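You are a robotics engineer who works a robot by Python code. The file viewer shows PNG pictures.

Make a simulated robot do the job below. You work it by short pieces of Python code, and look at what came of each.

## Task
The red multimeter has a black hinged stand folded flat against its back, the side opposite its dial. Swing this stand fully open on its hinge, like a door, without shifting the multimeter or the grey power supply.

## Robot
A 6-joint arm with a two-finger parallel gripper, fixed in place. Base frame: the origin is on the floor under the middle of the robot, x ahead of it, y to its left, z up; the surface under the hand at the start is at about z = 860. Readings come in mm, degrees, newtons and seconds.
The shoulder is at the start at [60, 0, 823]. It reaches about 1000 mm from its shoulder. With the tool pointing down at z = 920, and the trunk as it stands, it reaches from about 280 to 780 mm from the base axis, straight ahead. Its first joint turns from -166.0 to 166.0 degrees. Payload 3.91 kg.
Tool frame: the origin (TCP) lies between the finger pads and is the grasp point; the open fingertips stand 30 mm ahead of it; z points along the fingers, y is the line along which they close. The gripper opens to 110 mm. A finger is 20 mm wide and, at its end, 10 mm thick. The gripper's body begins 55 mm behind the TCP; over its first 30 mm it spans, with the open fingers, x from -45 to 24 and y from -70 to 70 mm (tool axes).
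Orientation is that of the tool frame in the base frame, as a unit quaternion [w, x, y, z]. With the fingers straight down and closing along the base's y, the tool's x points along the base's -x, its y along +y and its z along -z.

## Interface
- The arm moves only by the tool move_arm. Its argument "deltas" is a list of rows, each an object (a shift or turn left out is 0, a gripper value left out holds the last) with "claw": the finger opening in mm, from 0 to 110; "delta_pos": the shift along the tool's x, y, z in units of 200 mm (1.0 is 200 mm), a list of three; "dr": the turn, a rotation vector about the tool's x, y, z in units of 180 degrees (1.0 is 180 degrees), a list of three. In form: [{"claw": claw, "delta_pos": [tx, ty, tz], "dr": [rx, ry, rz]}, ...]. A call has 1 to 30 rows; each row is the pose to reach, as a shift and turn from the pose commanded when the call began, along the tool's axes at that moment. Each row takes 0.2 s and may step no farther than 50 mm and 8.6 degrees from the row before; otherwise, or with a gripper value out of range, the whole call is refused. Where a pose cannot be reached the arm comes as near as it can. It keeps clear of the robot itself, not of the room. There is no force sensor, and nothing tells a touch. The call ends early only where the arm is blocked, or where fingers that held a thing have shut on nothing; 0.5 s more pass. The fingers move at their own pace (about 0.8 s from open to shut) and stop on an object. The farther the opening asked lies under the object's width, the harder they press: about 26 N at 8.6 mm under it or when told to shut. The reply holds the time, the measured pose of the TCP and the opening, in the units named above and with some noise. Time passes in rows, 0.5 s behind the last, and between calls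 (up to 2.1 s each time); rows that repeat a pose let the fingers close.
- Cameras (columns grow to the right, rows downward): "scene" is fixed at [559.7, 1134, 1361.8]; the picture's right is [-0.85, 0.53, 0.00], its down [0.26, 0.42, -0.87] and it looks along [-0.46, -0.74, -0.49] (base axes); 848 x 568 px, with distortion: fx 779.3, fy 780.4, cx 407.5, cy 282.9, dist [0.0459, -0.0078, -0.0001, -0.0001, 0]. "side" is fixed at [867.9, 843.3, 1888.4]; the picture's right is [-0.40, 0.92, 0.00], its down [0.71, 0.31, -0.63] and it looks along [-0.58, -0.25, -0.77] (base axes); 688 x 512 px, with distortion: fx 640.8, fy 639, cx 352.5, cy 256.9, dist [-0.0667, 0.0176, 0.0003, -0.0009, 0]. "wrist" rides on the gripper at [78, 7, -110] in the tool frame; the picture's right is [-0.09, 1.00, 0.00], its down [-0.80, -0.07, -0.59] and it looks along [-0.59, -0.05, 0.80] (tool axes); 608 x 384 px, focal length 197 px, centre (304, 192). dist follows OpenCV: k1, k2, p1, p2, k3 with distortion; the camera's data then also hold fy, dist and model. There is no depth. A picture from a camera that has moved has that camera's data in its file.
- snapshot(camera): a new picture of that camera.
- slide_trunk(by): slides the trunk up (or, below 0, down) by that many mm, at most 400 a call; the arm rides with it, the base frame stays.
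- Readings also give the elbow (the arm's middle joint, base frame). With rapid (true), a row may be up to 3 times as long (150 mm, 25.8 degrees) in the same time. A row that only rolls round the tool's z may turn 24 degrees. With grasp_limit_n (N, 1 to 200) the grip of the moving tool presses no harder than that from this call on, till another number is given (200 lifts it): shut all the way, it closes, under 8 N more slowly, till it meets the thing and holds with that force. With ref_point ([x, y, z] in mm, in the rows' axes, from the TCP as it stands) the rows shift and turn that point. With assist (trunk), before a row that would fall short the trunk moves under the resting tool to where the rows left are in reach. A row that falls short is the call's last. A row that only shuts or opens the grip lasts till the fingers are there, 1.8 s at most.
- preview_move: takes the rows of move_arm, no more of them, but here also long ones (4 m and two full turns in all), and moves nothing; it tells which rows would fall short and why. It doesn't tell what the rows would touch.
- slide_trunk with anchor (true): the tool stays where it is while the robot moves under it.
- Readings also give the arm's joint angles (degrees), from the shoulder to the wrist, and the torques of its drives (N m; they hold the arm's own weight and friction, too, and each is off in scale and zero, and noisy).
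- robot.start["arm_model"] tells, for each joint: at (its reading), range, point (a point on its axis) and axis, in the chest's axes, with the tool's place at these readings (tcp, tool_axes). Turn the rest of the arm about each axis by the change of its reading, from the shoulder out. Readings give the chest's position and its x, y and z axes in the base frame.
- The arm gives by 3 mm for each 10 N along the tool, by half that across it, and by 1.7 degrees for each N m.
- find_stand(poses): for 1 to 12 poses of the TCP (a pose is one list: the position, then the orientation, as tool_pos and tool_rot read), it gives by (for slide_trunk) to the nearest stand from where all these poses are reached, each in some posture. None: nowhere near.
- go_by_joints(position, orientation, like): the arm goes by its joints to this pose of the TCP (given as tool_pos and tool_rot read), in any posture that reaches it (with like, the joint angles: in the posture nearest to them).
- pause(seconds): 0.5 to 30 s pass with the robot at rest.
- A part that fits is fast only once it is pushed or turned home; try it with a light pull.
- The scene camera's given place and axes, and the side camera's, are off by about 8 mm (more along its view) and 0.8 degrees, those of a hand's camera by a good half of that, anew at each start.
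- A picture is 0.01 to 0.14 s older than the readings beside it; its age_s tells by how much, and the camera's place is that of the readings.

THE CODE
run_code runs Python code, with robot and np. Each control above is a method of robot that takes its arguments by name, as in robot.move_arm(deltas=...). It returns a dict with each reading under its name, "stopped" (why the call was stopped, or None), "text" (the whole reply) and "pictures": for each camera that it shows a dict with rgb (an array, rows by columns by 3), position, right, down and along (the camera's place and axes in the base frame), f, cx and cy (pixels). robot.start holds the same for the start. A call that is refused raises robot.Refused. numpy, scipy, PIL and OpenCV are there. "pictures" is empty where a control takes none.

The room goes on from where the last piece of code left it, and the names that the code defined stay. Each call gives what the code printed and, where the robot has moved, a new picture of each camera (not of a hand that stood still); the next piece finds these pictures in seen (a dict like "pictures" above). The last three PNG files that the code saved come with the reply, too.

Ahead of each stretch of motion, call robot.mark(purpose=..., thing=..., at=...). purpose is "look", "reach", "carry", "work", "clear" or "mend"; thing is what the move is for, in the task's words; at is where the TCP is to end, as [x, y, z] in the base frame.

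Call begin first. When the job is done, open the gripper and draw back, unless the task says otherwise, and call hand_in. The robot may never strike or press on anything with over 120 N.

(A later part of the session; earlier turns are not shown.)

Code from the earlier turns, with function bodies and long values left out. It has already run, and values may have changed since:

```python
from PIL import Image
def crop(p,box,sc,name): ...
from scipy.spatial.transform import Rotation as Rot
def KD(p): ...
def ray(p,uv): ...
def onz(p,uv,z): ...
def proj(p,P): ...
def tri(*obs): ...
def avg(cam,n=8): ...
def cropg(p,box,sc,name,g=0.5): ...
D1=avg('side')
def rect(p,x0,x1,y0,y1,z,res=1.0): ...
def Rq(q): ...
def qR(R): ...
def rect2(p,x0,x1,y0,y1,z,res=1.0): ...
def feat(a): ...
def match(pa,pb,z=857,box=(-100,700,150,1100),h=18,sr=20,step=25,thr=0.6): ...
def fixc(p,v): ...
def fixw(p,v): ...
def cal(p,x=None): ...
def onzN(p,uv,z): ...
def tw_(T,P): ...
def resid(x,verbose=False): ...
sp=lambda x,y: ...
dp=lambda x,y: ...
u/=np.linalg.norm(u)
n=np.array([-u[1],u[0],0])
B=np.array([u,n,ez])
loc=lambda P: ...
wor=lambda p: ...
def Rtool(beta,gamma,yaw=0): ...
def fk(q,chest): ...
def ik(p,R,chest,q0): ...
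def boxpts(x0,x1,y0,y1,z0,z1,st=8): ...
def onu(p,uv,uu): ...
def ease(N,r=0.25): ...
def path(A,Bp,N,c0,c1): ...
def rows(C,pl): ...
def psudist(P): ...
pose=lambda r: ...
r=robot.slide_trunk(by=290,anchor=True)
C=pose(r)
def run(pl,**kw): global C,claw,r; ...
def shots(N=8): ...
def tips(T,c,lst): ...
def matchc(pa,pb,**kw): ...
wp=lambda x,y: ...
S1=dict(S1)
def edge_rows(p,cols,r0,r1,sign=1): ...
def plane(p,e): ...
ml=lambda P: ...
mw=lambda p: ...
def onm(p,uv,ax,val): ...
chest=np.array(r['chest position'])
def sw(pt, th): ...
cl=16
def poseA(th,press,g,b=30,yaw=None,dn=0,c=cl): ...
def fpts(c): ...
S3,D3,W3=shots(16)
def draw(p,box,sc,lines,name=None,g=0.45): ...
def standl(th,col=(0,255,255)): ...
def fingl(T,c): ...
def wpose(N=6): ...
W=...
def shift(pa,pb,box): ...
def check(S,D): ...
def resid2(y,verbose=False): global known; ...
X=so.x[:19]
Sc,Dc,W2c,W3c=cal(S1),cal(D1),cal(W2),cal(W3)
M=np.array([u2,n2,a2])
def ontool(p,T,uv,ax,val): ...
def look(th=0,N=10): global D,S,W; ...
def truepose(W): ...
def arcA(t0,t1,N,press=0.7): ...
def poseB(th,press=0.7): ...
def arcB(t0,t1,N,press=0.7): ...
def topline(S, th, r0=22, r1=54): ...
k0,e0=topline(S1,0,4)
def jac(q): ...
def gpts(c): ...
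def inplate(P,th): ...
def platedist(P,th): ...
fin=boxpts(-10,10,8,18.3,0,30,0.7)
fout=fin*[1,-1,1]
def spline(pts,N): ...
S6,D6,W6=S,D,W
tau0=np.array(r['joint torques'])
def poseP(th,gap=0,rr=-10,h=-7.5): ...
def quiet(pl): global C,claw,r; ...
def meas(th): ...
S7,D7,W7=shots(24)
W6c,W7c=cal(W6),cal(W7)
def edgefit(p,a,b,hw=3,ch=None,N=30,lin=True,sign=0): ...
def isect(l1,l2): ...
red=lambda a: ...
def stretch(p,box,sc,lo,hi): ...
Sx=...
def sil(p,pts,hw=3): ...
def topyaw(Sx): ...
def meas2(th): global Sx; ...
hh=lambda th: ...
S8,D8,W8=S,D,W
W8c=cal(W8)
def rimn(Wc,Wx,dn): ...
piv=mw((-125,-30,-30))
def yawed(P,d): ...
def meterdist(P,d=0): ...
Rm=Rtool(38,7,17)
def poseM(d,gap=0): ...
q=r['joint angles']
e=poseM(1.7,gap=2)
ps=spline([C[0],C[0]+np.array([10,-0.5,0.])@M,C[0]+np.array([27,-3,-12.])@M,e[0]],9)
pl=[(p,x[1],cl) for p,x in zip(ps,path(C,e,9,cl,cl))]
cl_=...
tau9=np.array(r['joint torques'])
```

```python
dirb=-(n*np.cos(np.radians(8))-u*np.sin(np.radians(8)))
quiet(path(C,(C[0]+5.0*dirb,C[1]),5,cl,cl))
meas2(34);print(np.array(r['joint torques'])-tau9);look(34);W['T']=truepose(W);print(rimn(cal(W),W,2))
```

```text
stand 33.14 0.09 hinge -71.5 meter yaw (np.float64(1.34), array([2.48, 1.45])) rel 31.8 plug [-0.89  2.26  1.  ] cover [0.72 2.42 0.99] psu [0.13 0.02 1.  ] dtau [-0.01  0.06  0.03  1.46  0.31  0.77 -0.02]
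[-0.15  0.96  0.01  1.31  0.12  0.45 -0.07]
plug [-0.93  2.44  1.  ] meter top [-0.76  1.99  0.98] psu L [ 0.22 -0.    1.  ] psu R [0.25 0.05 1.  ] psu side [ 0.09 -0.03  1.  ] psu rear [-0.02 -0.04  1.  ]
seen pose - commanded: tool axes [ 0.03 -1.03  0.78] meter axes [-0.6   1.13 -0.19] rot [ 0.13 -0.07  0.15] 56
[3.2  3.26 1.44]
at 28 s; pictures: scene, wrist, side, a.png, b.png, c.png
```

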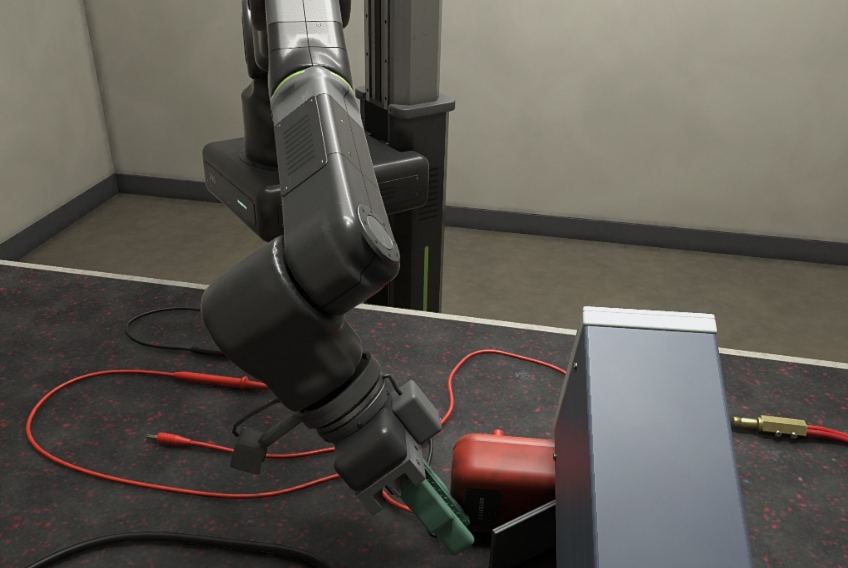

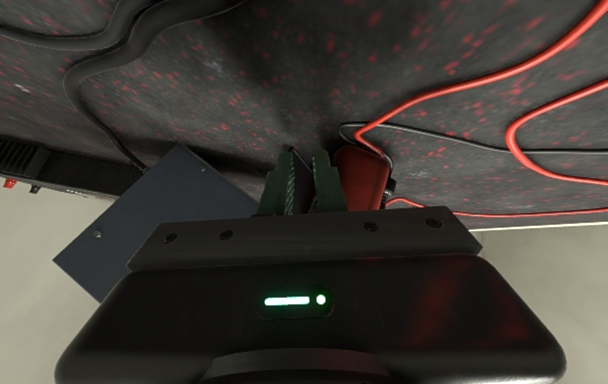

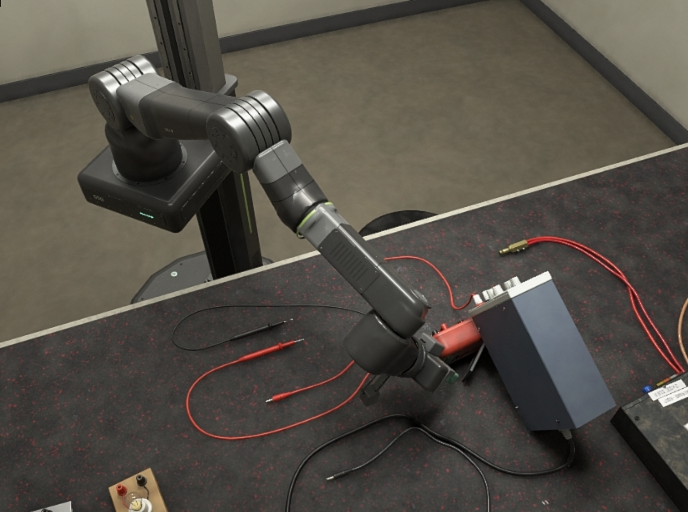

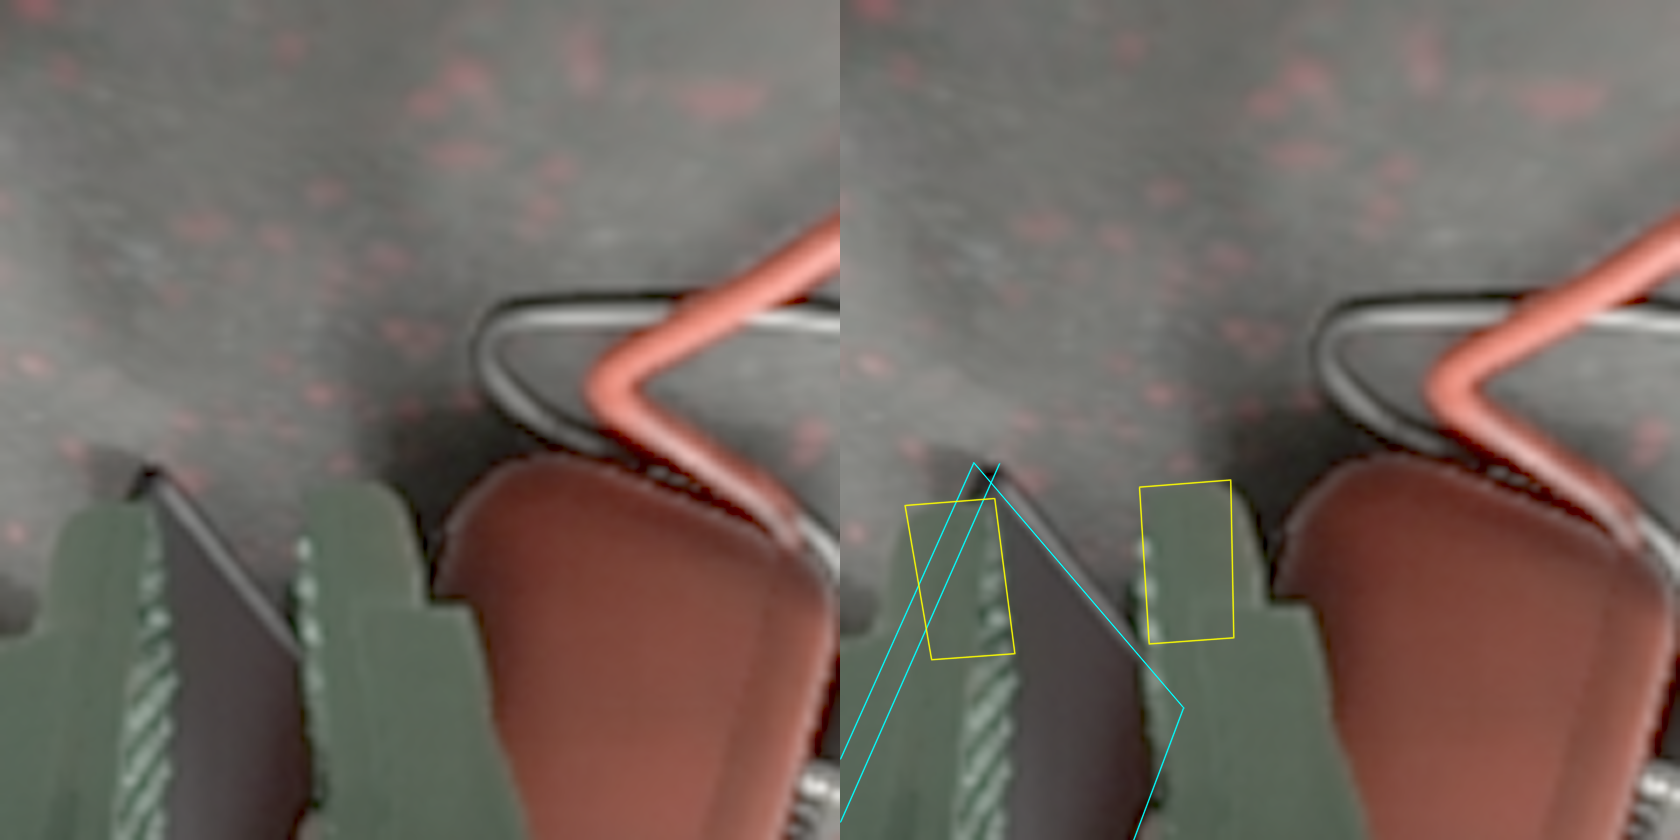

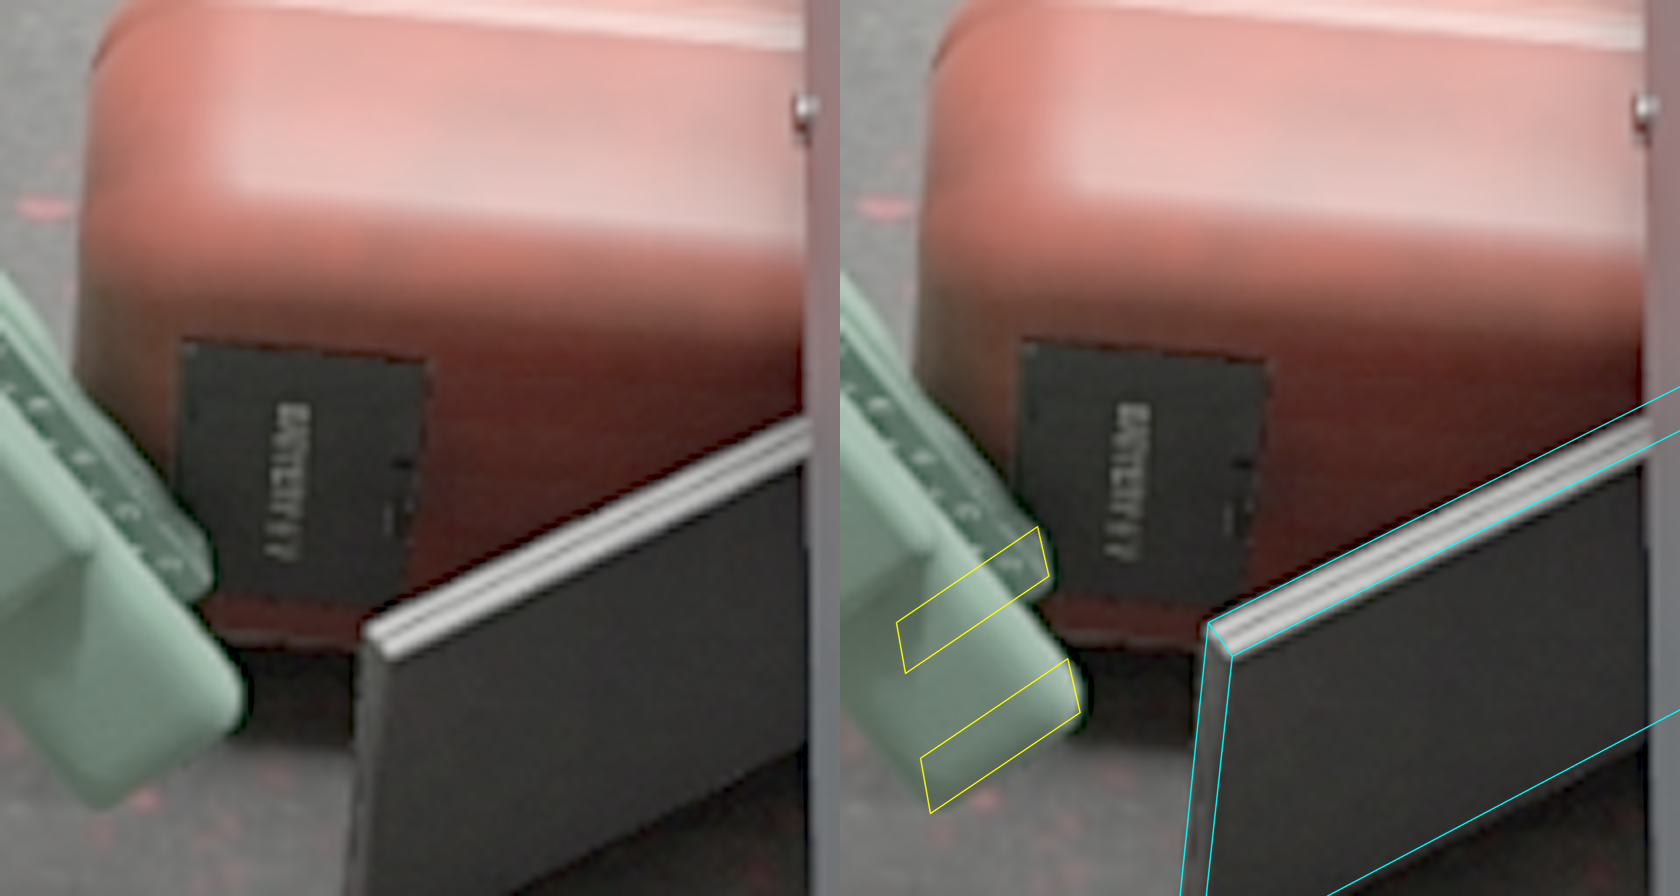

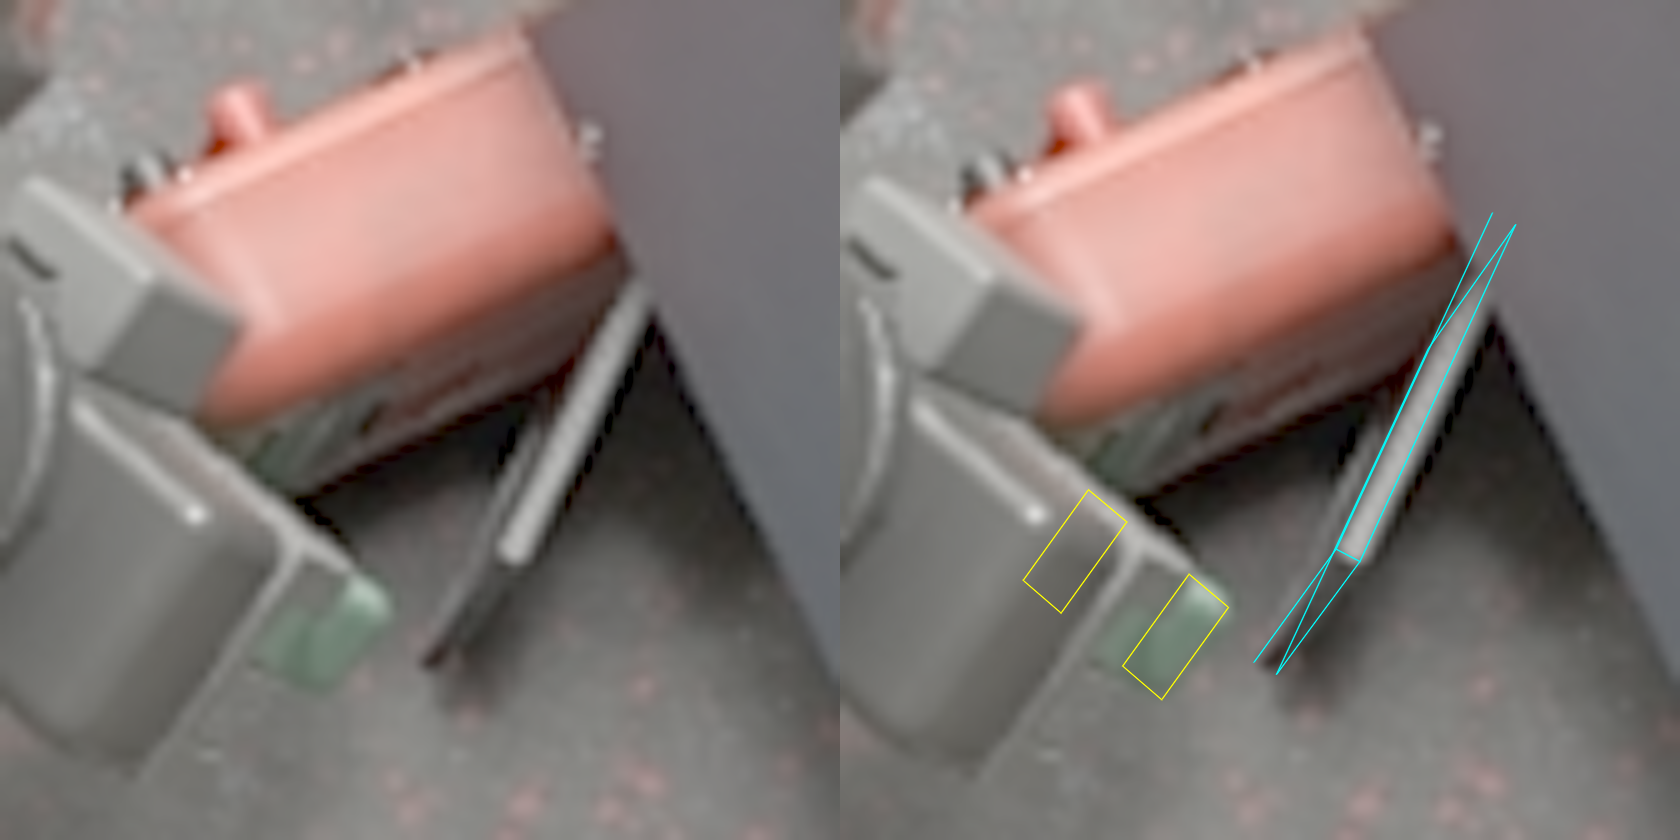

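```python
quiet(path(C,(C[0]+3.4*dirb,C[1]),5,cl,cl))
meas2(32);print(np.array(r['joint torques'])-tau9);look(31.7);W['T']=truepose(W);print(rimn(cal(W),W,0))
```

```text
stand 32.11 0.1 hinge -69.4 meter yaw (np.float64(0.39), array([0.53, 0.23])) rel 31.72 plug [-0.22  0.67  1.  ] cover [0.22 0.36 0.99] psu [ 0.01 -0.03  1.  ] dtau [-0.21  0.56  0.09  1.79  0.18  0.89  0.  ]
[-0.35  1.46  0.07  1.64 -0.01  0.57 -0.05]
plug [-0.22  0.86  1.  ] meter top [-0.19  0.48  1.  ] psu L [ 0.11 -0.02  1.  ] psu R [0.06 0.01 1.  ] psu side [-0.01 -0.05  1.  ] psu rear [-0.02 -0.03  1.  ]
seen pose - commanded: tool axes [ 0.6  -1.18  0.66] meter axes [-0.11  1.44 -0.34] rot [ 0.11 -0.04  0.16] 58
[0.69 0.31 0.32]
at 29 s; pictures: scene, wrist, side, a.png, b.png, c.png
```

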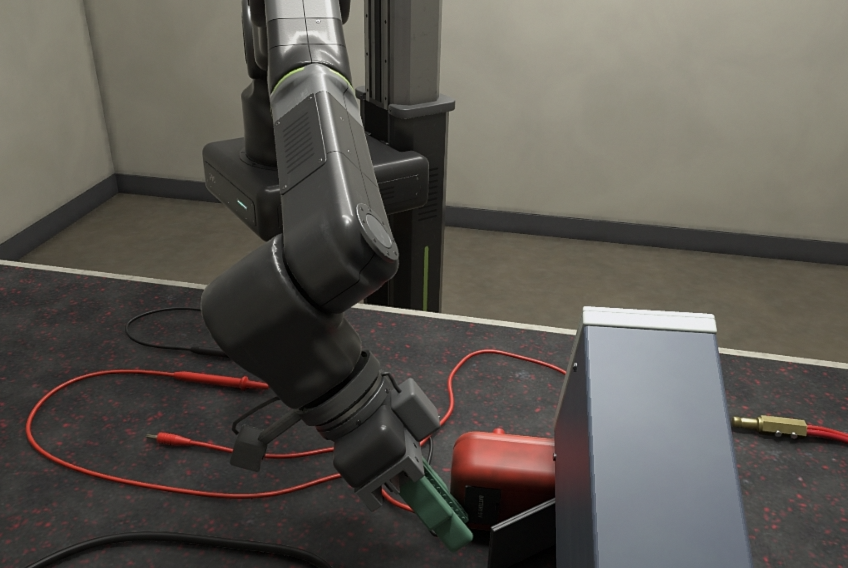

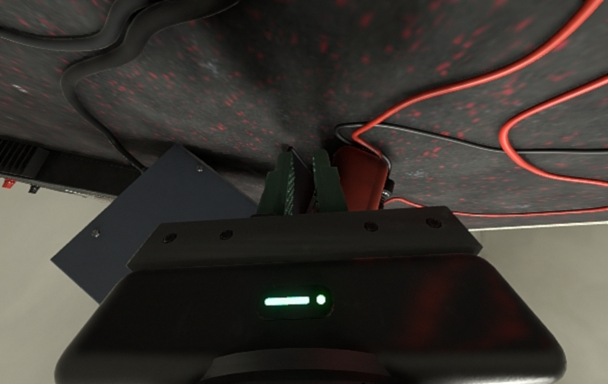

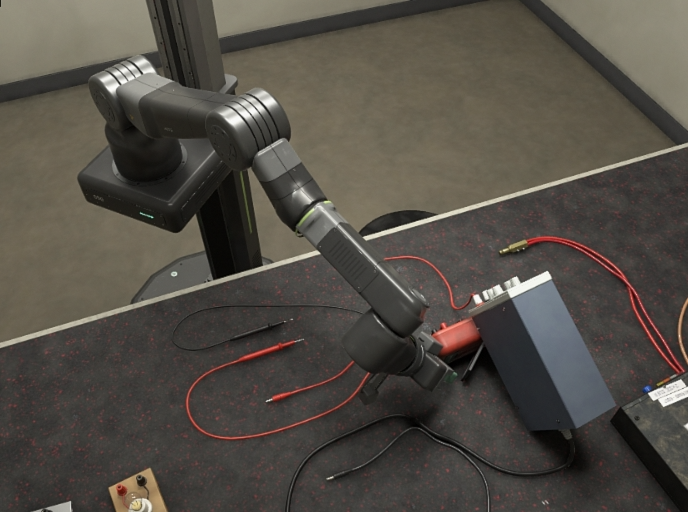

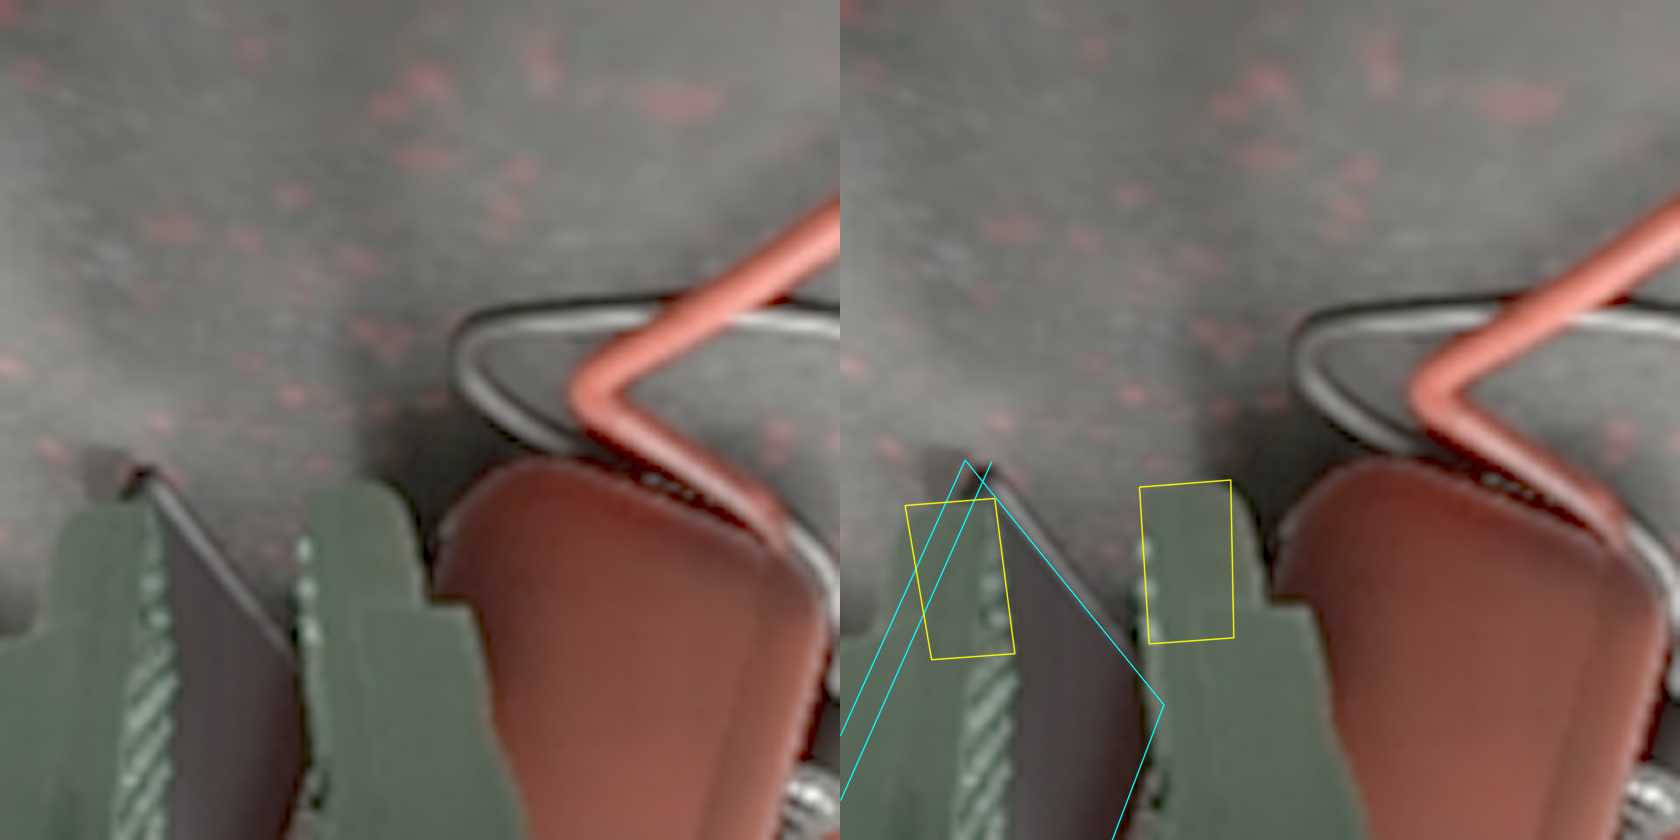

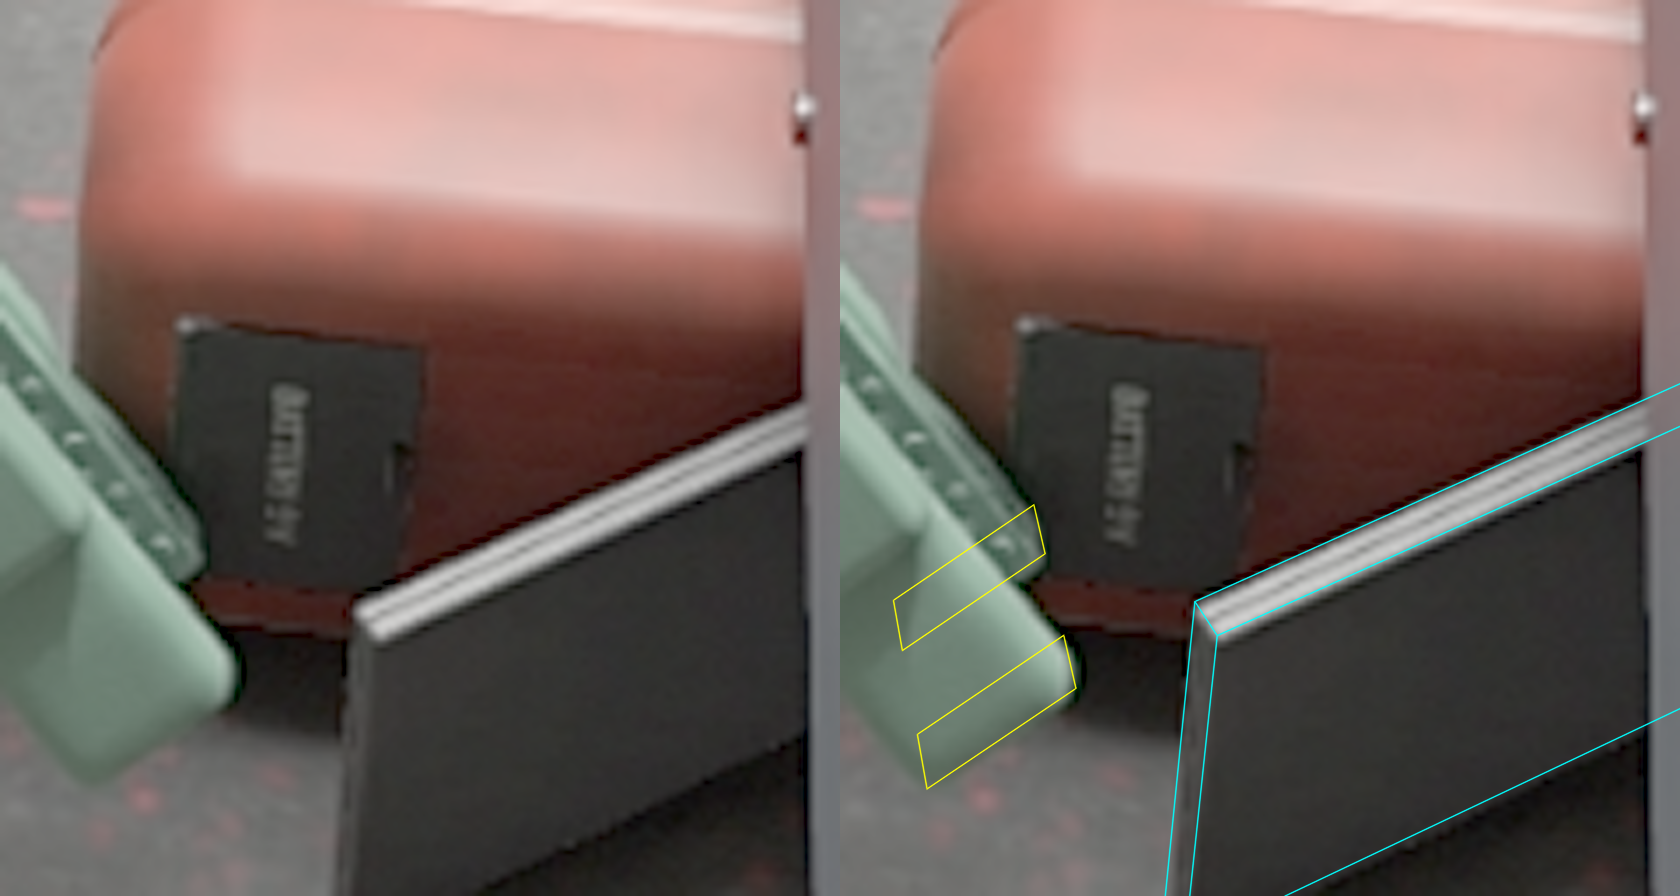

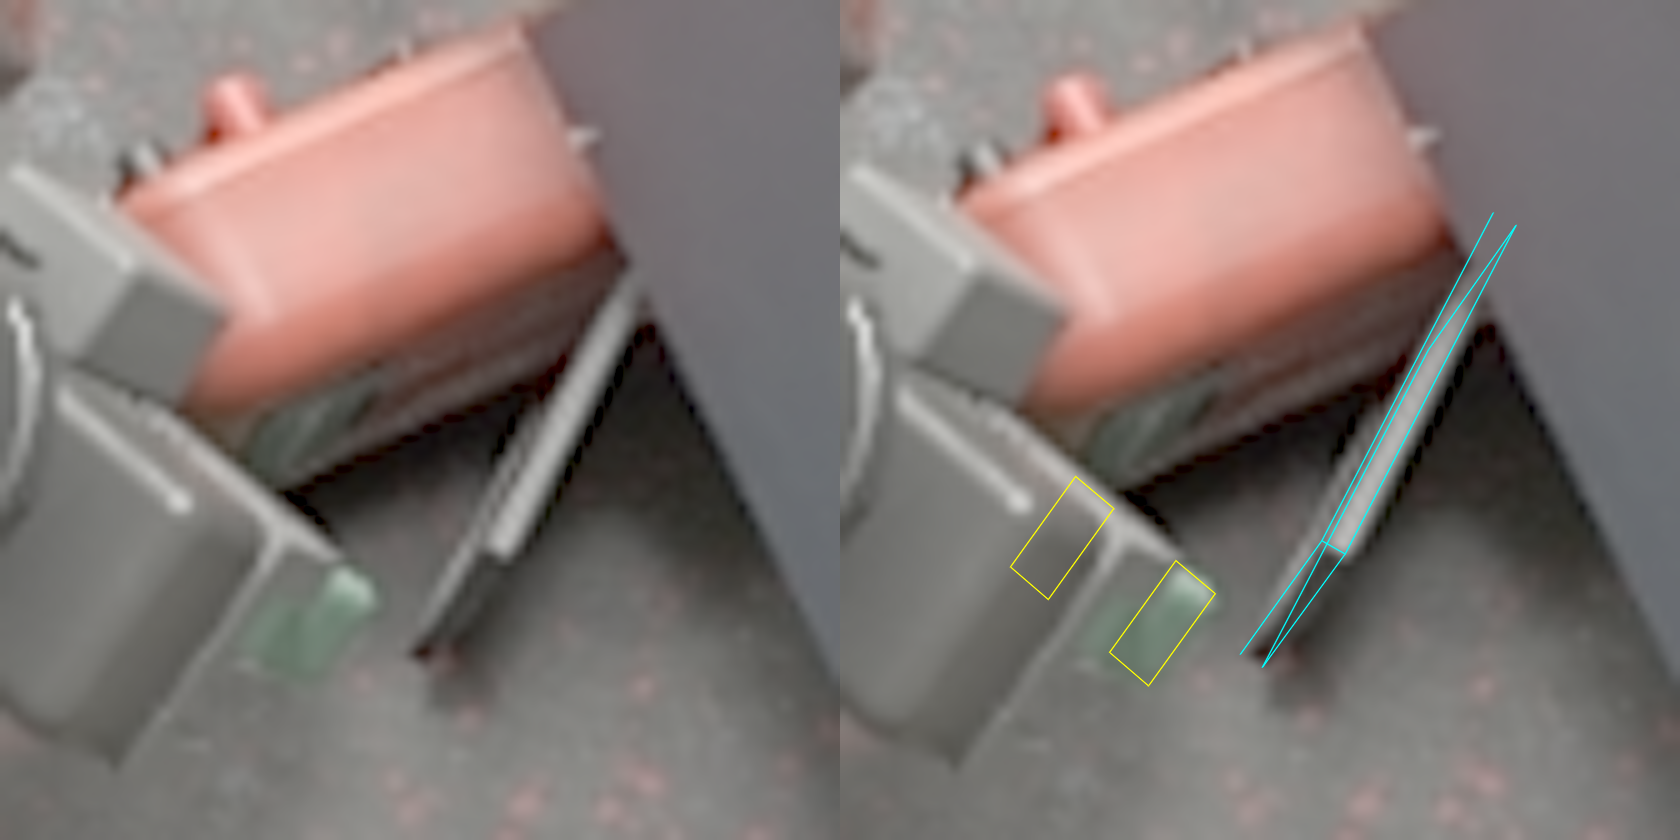

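```python
ps=spline([C[0]+np.array(v,float)@B for v in[(0,0,0),(12,5,10),(45,3,55),(90,-25,135)]],12)
e=(ps[-1],Rtool(28,10,17))
pl=[(p,x[1],cl if np.linalg.norm(p-C[0])<55 else 110) for p,x in zip(ps,path(C,e,12,cl,cl))]
chk=np.array([(c,meterdist(p+gpts(c)@R.T,0.5)[0],platedist(p+gpts(c)@R.T,32.3),psudist(p+gpts(c)@R.T),(p+gpts(c)@R.T)[:,2].min()-X[18]) for p,R,c in pl]);print(chk.T.round(1))
pv=robot.preview_move(deltas=rows(C,pl))['text'];print(pv)
assert 'every row' in pv and chk[2:,1:].min()>5
robot.mark(purpose='clear',thing="the multimeter and its opened stand",at=[float(v) for v in e[0]])
run(pl);meas2(32)
S,D,W=shots(10);check(S,D)
print('meter in side view',shift(D1,D,(420,316,472,356,'r')))
Image.fromarray(np.hstack([cropg(p,(430,400,600,568),5,None,0.5) for p in(S1,S)])).save('a.png')
Image.fromarray(np.hstack([cropg(p,(400,260,570,430),5,None,0.5) for p in(D1,D)])).save('b.png')
```

```text
[[ 16.   16.   16.   16.  110.  110.  110.  110.  110.  110.  110.  110. ]
 [ -1.3   3.2  11.3  20.3  34.3  45.4  58.8  73.9  89.9 103.7 112.1 114.9]
 [ 15.   21.4  32.1  44.5  65.6  80.1  95.5 111.4 127.8 141.6 150.  152.8]
 [ 64.5  69.2  78.2  89.5  93.2 102.9 112.2 121.1 129.8 136.9 141.1 142.5]
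 [ 17.5  23.1  33.6  48.2  52.9  68.7  84.2  99.4 114.5 127.  134.5 137. ]]
every row is in reach
clock: 31.4
tool_pos: [346.6, 682.6, 1044.2]
tool_rot: [-0.173, 0.946, -0.201, -0.185]
opening: 109.7
joint angles: [-64.9, 60.1, 0.0, 40.6, 27.7, 66.2, -99.7]
joint torques: [-1.1, -29.58, -0.1, -8.66, -0.5, -0.09, 0.04]
elbow: [208.5, 315.6, 1369.7]
joints allow a turn about the tool's z of: [270.0, -70.0]
trunk travel left (down, up): [-528.0, 12.0]
chest position: [0.5, 3.1, 1111.8]
chest axes: [[1.0, 0.0, -0.0006], [0.0, 1.0, -0.0023], [0.0006, 0.0023, 1.0]]
err local [ 0.88 -0.33  0.38] [-0.28  0.19  0.05]
stand 31.87 0.09 hinge -69.2 meter yaw (np.float64(0.28), array([0.28, 0.06])) rel 31.59 plug [-0.15  0.49  1.  ] cover [0.01 0.2  0.99] psu [-0.01 -0.02  1.  ] dtau [ 0.06  3.71 -0.09 -0.25 -0.09  0.26  0.07]
plug [-0.18  0.66  1.  ] meter top [-0.23  0.27  1.  ] psu L [ 0.08 -0.03  1.  ] psu R [ 0.04 -0.02  1.  ] psu side [-0.02 -0.05  1.  ] psu rear [ 0.02 -0.05  1.  ]
meter in side view [0.25 0.25 1.  ]
at 31 s; pictures: scene, wrist, side, a.png, b.png
```

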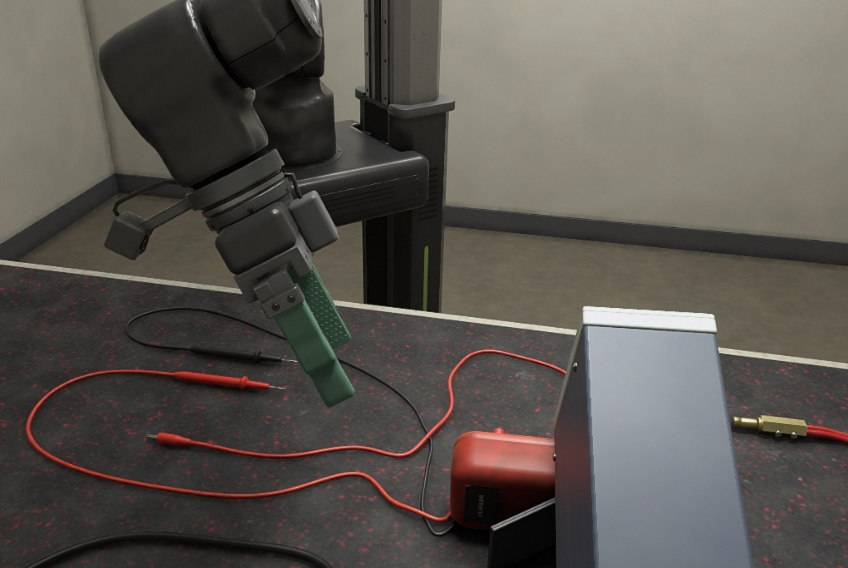

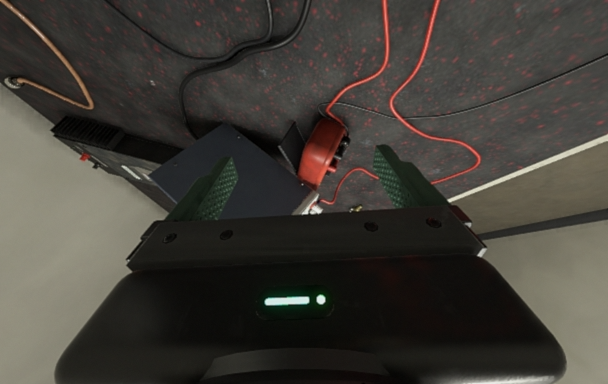

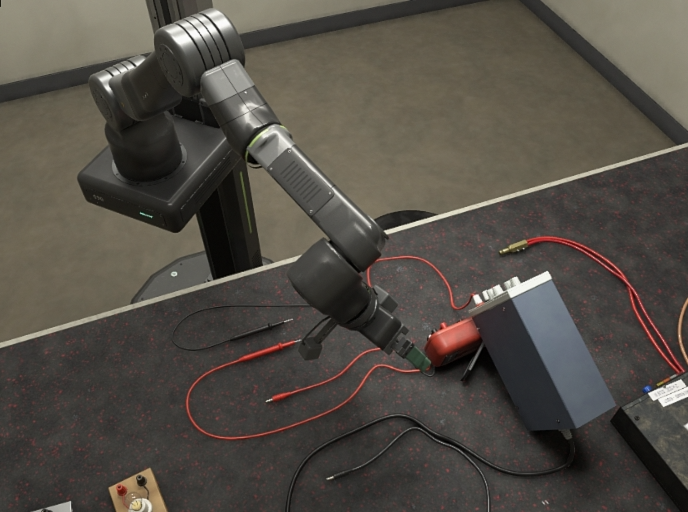

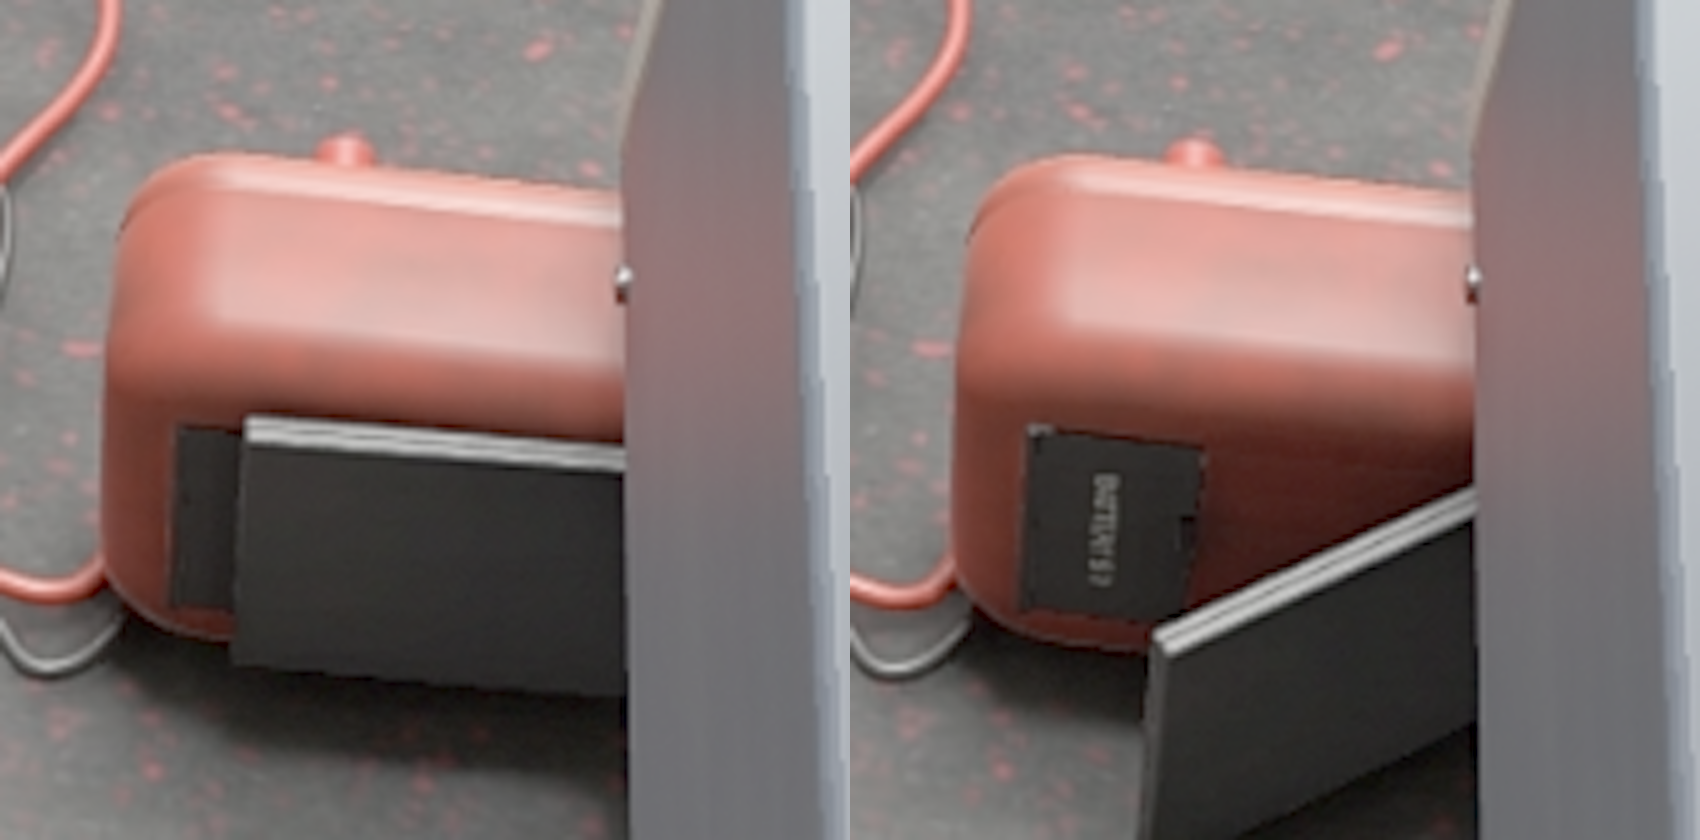

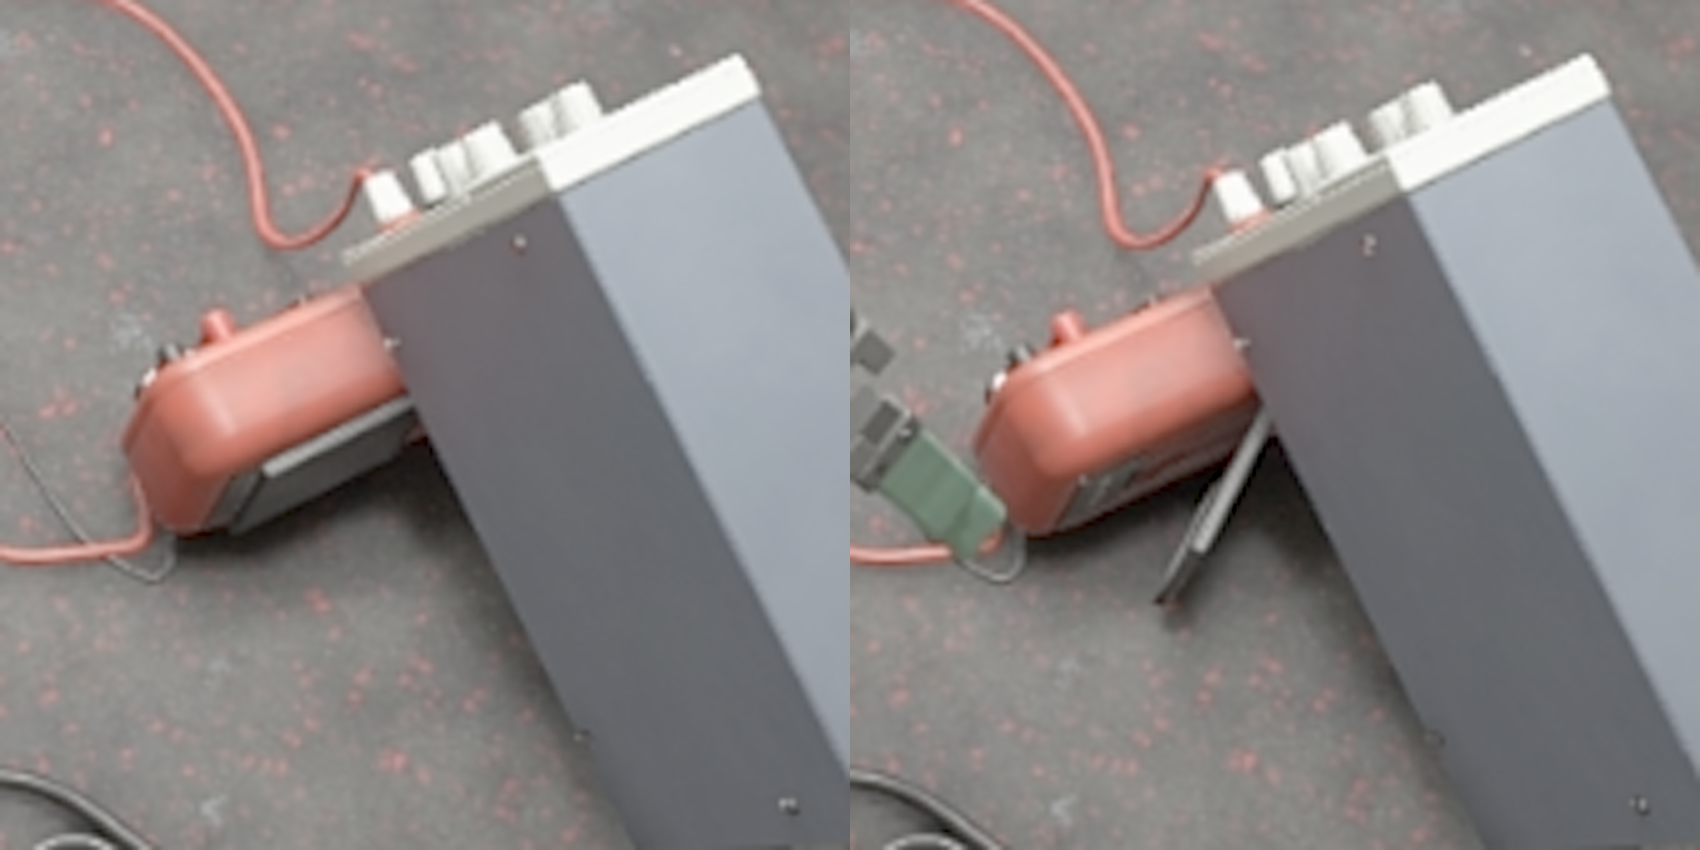

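Request:
hand_in()

```text
Handed in.
```

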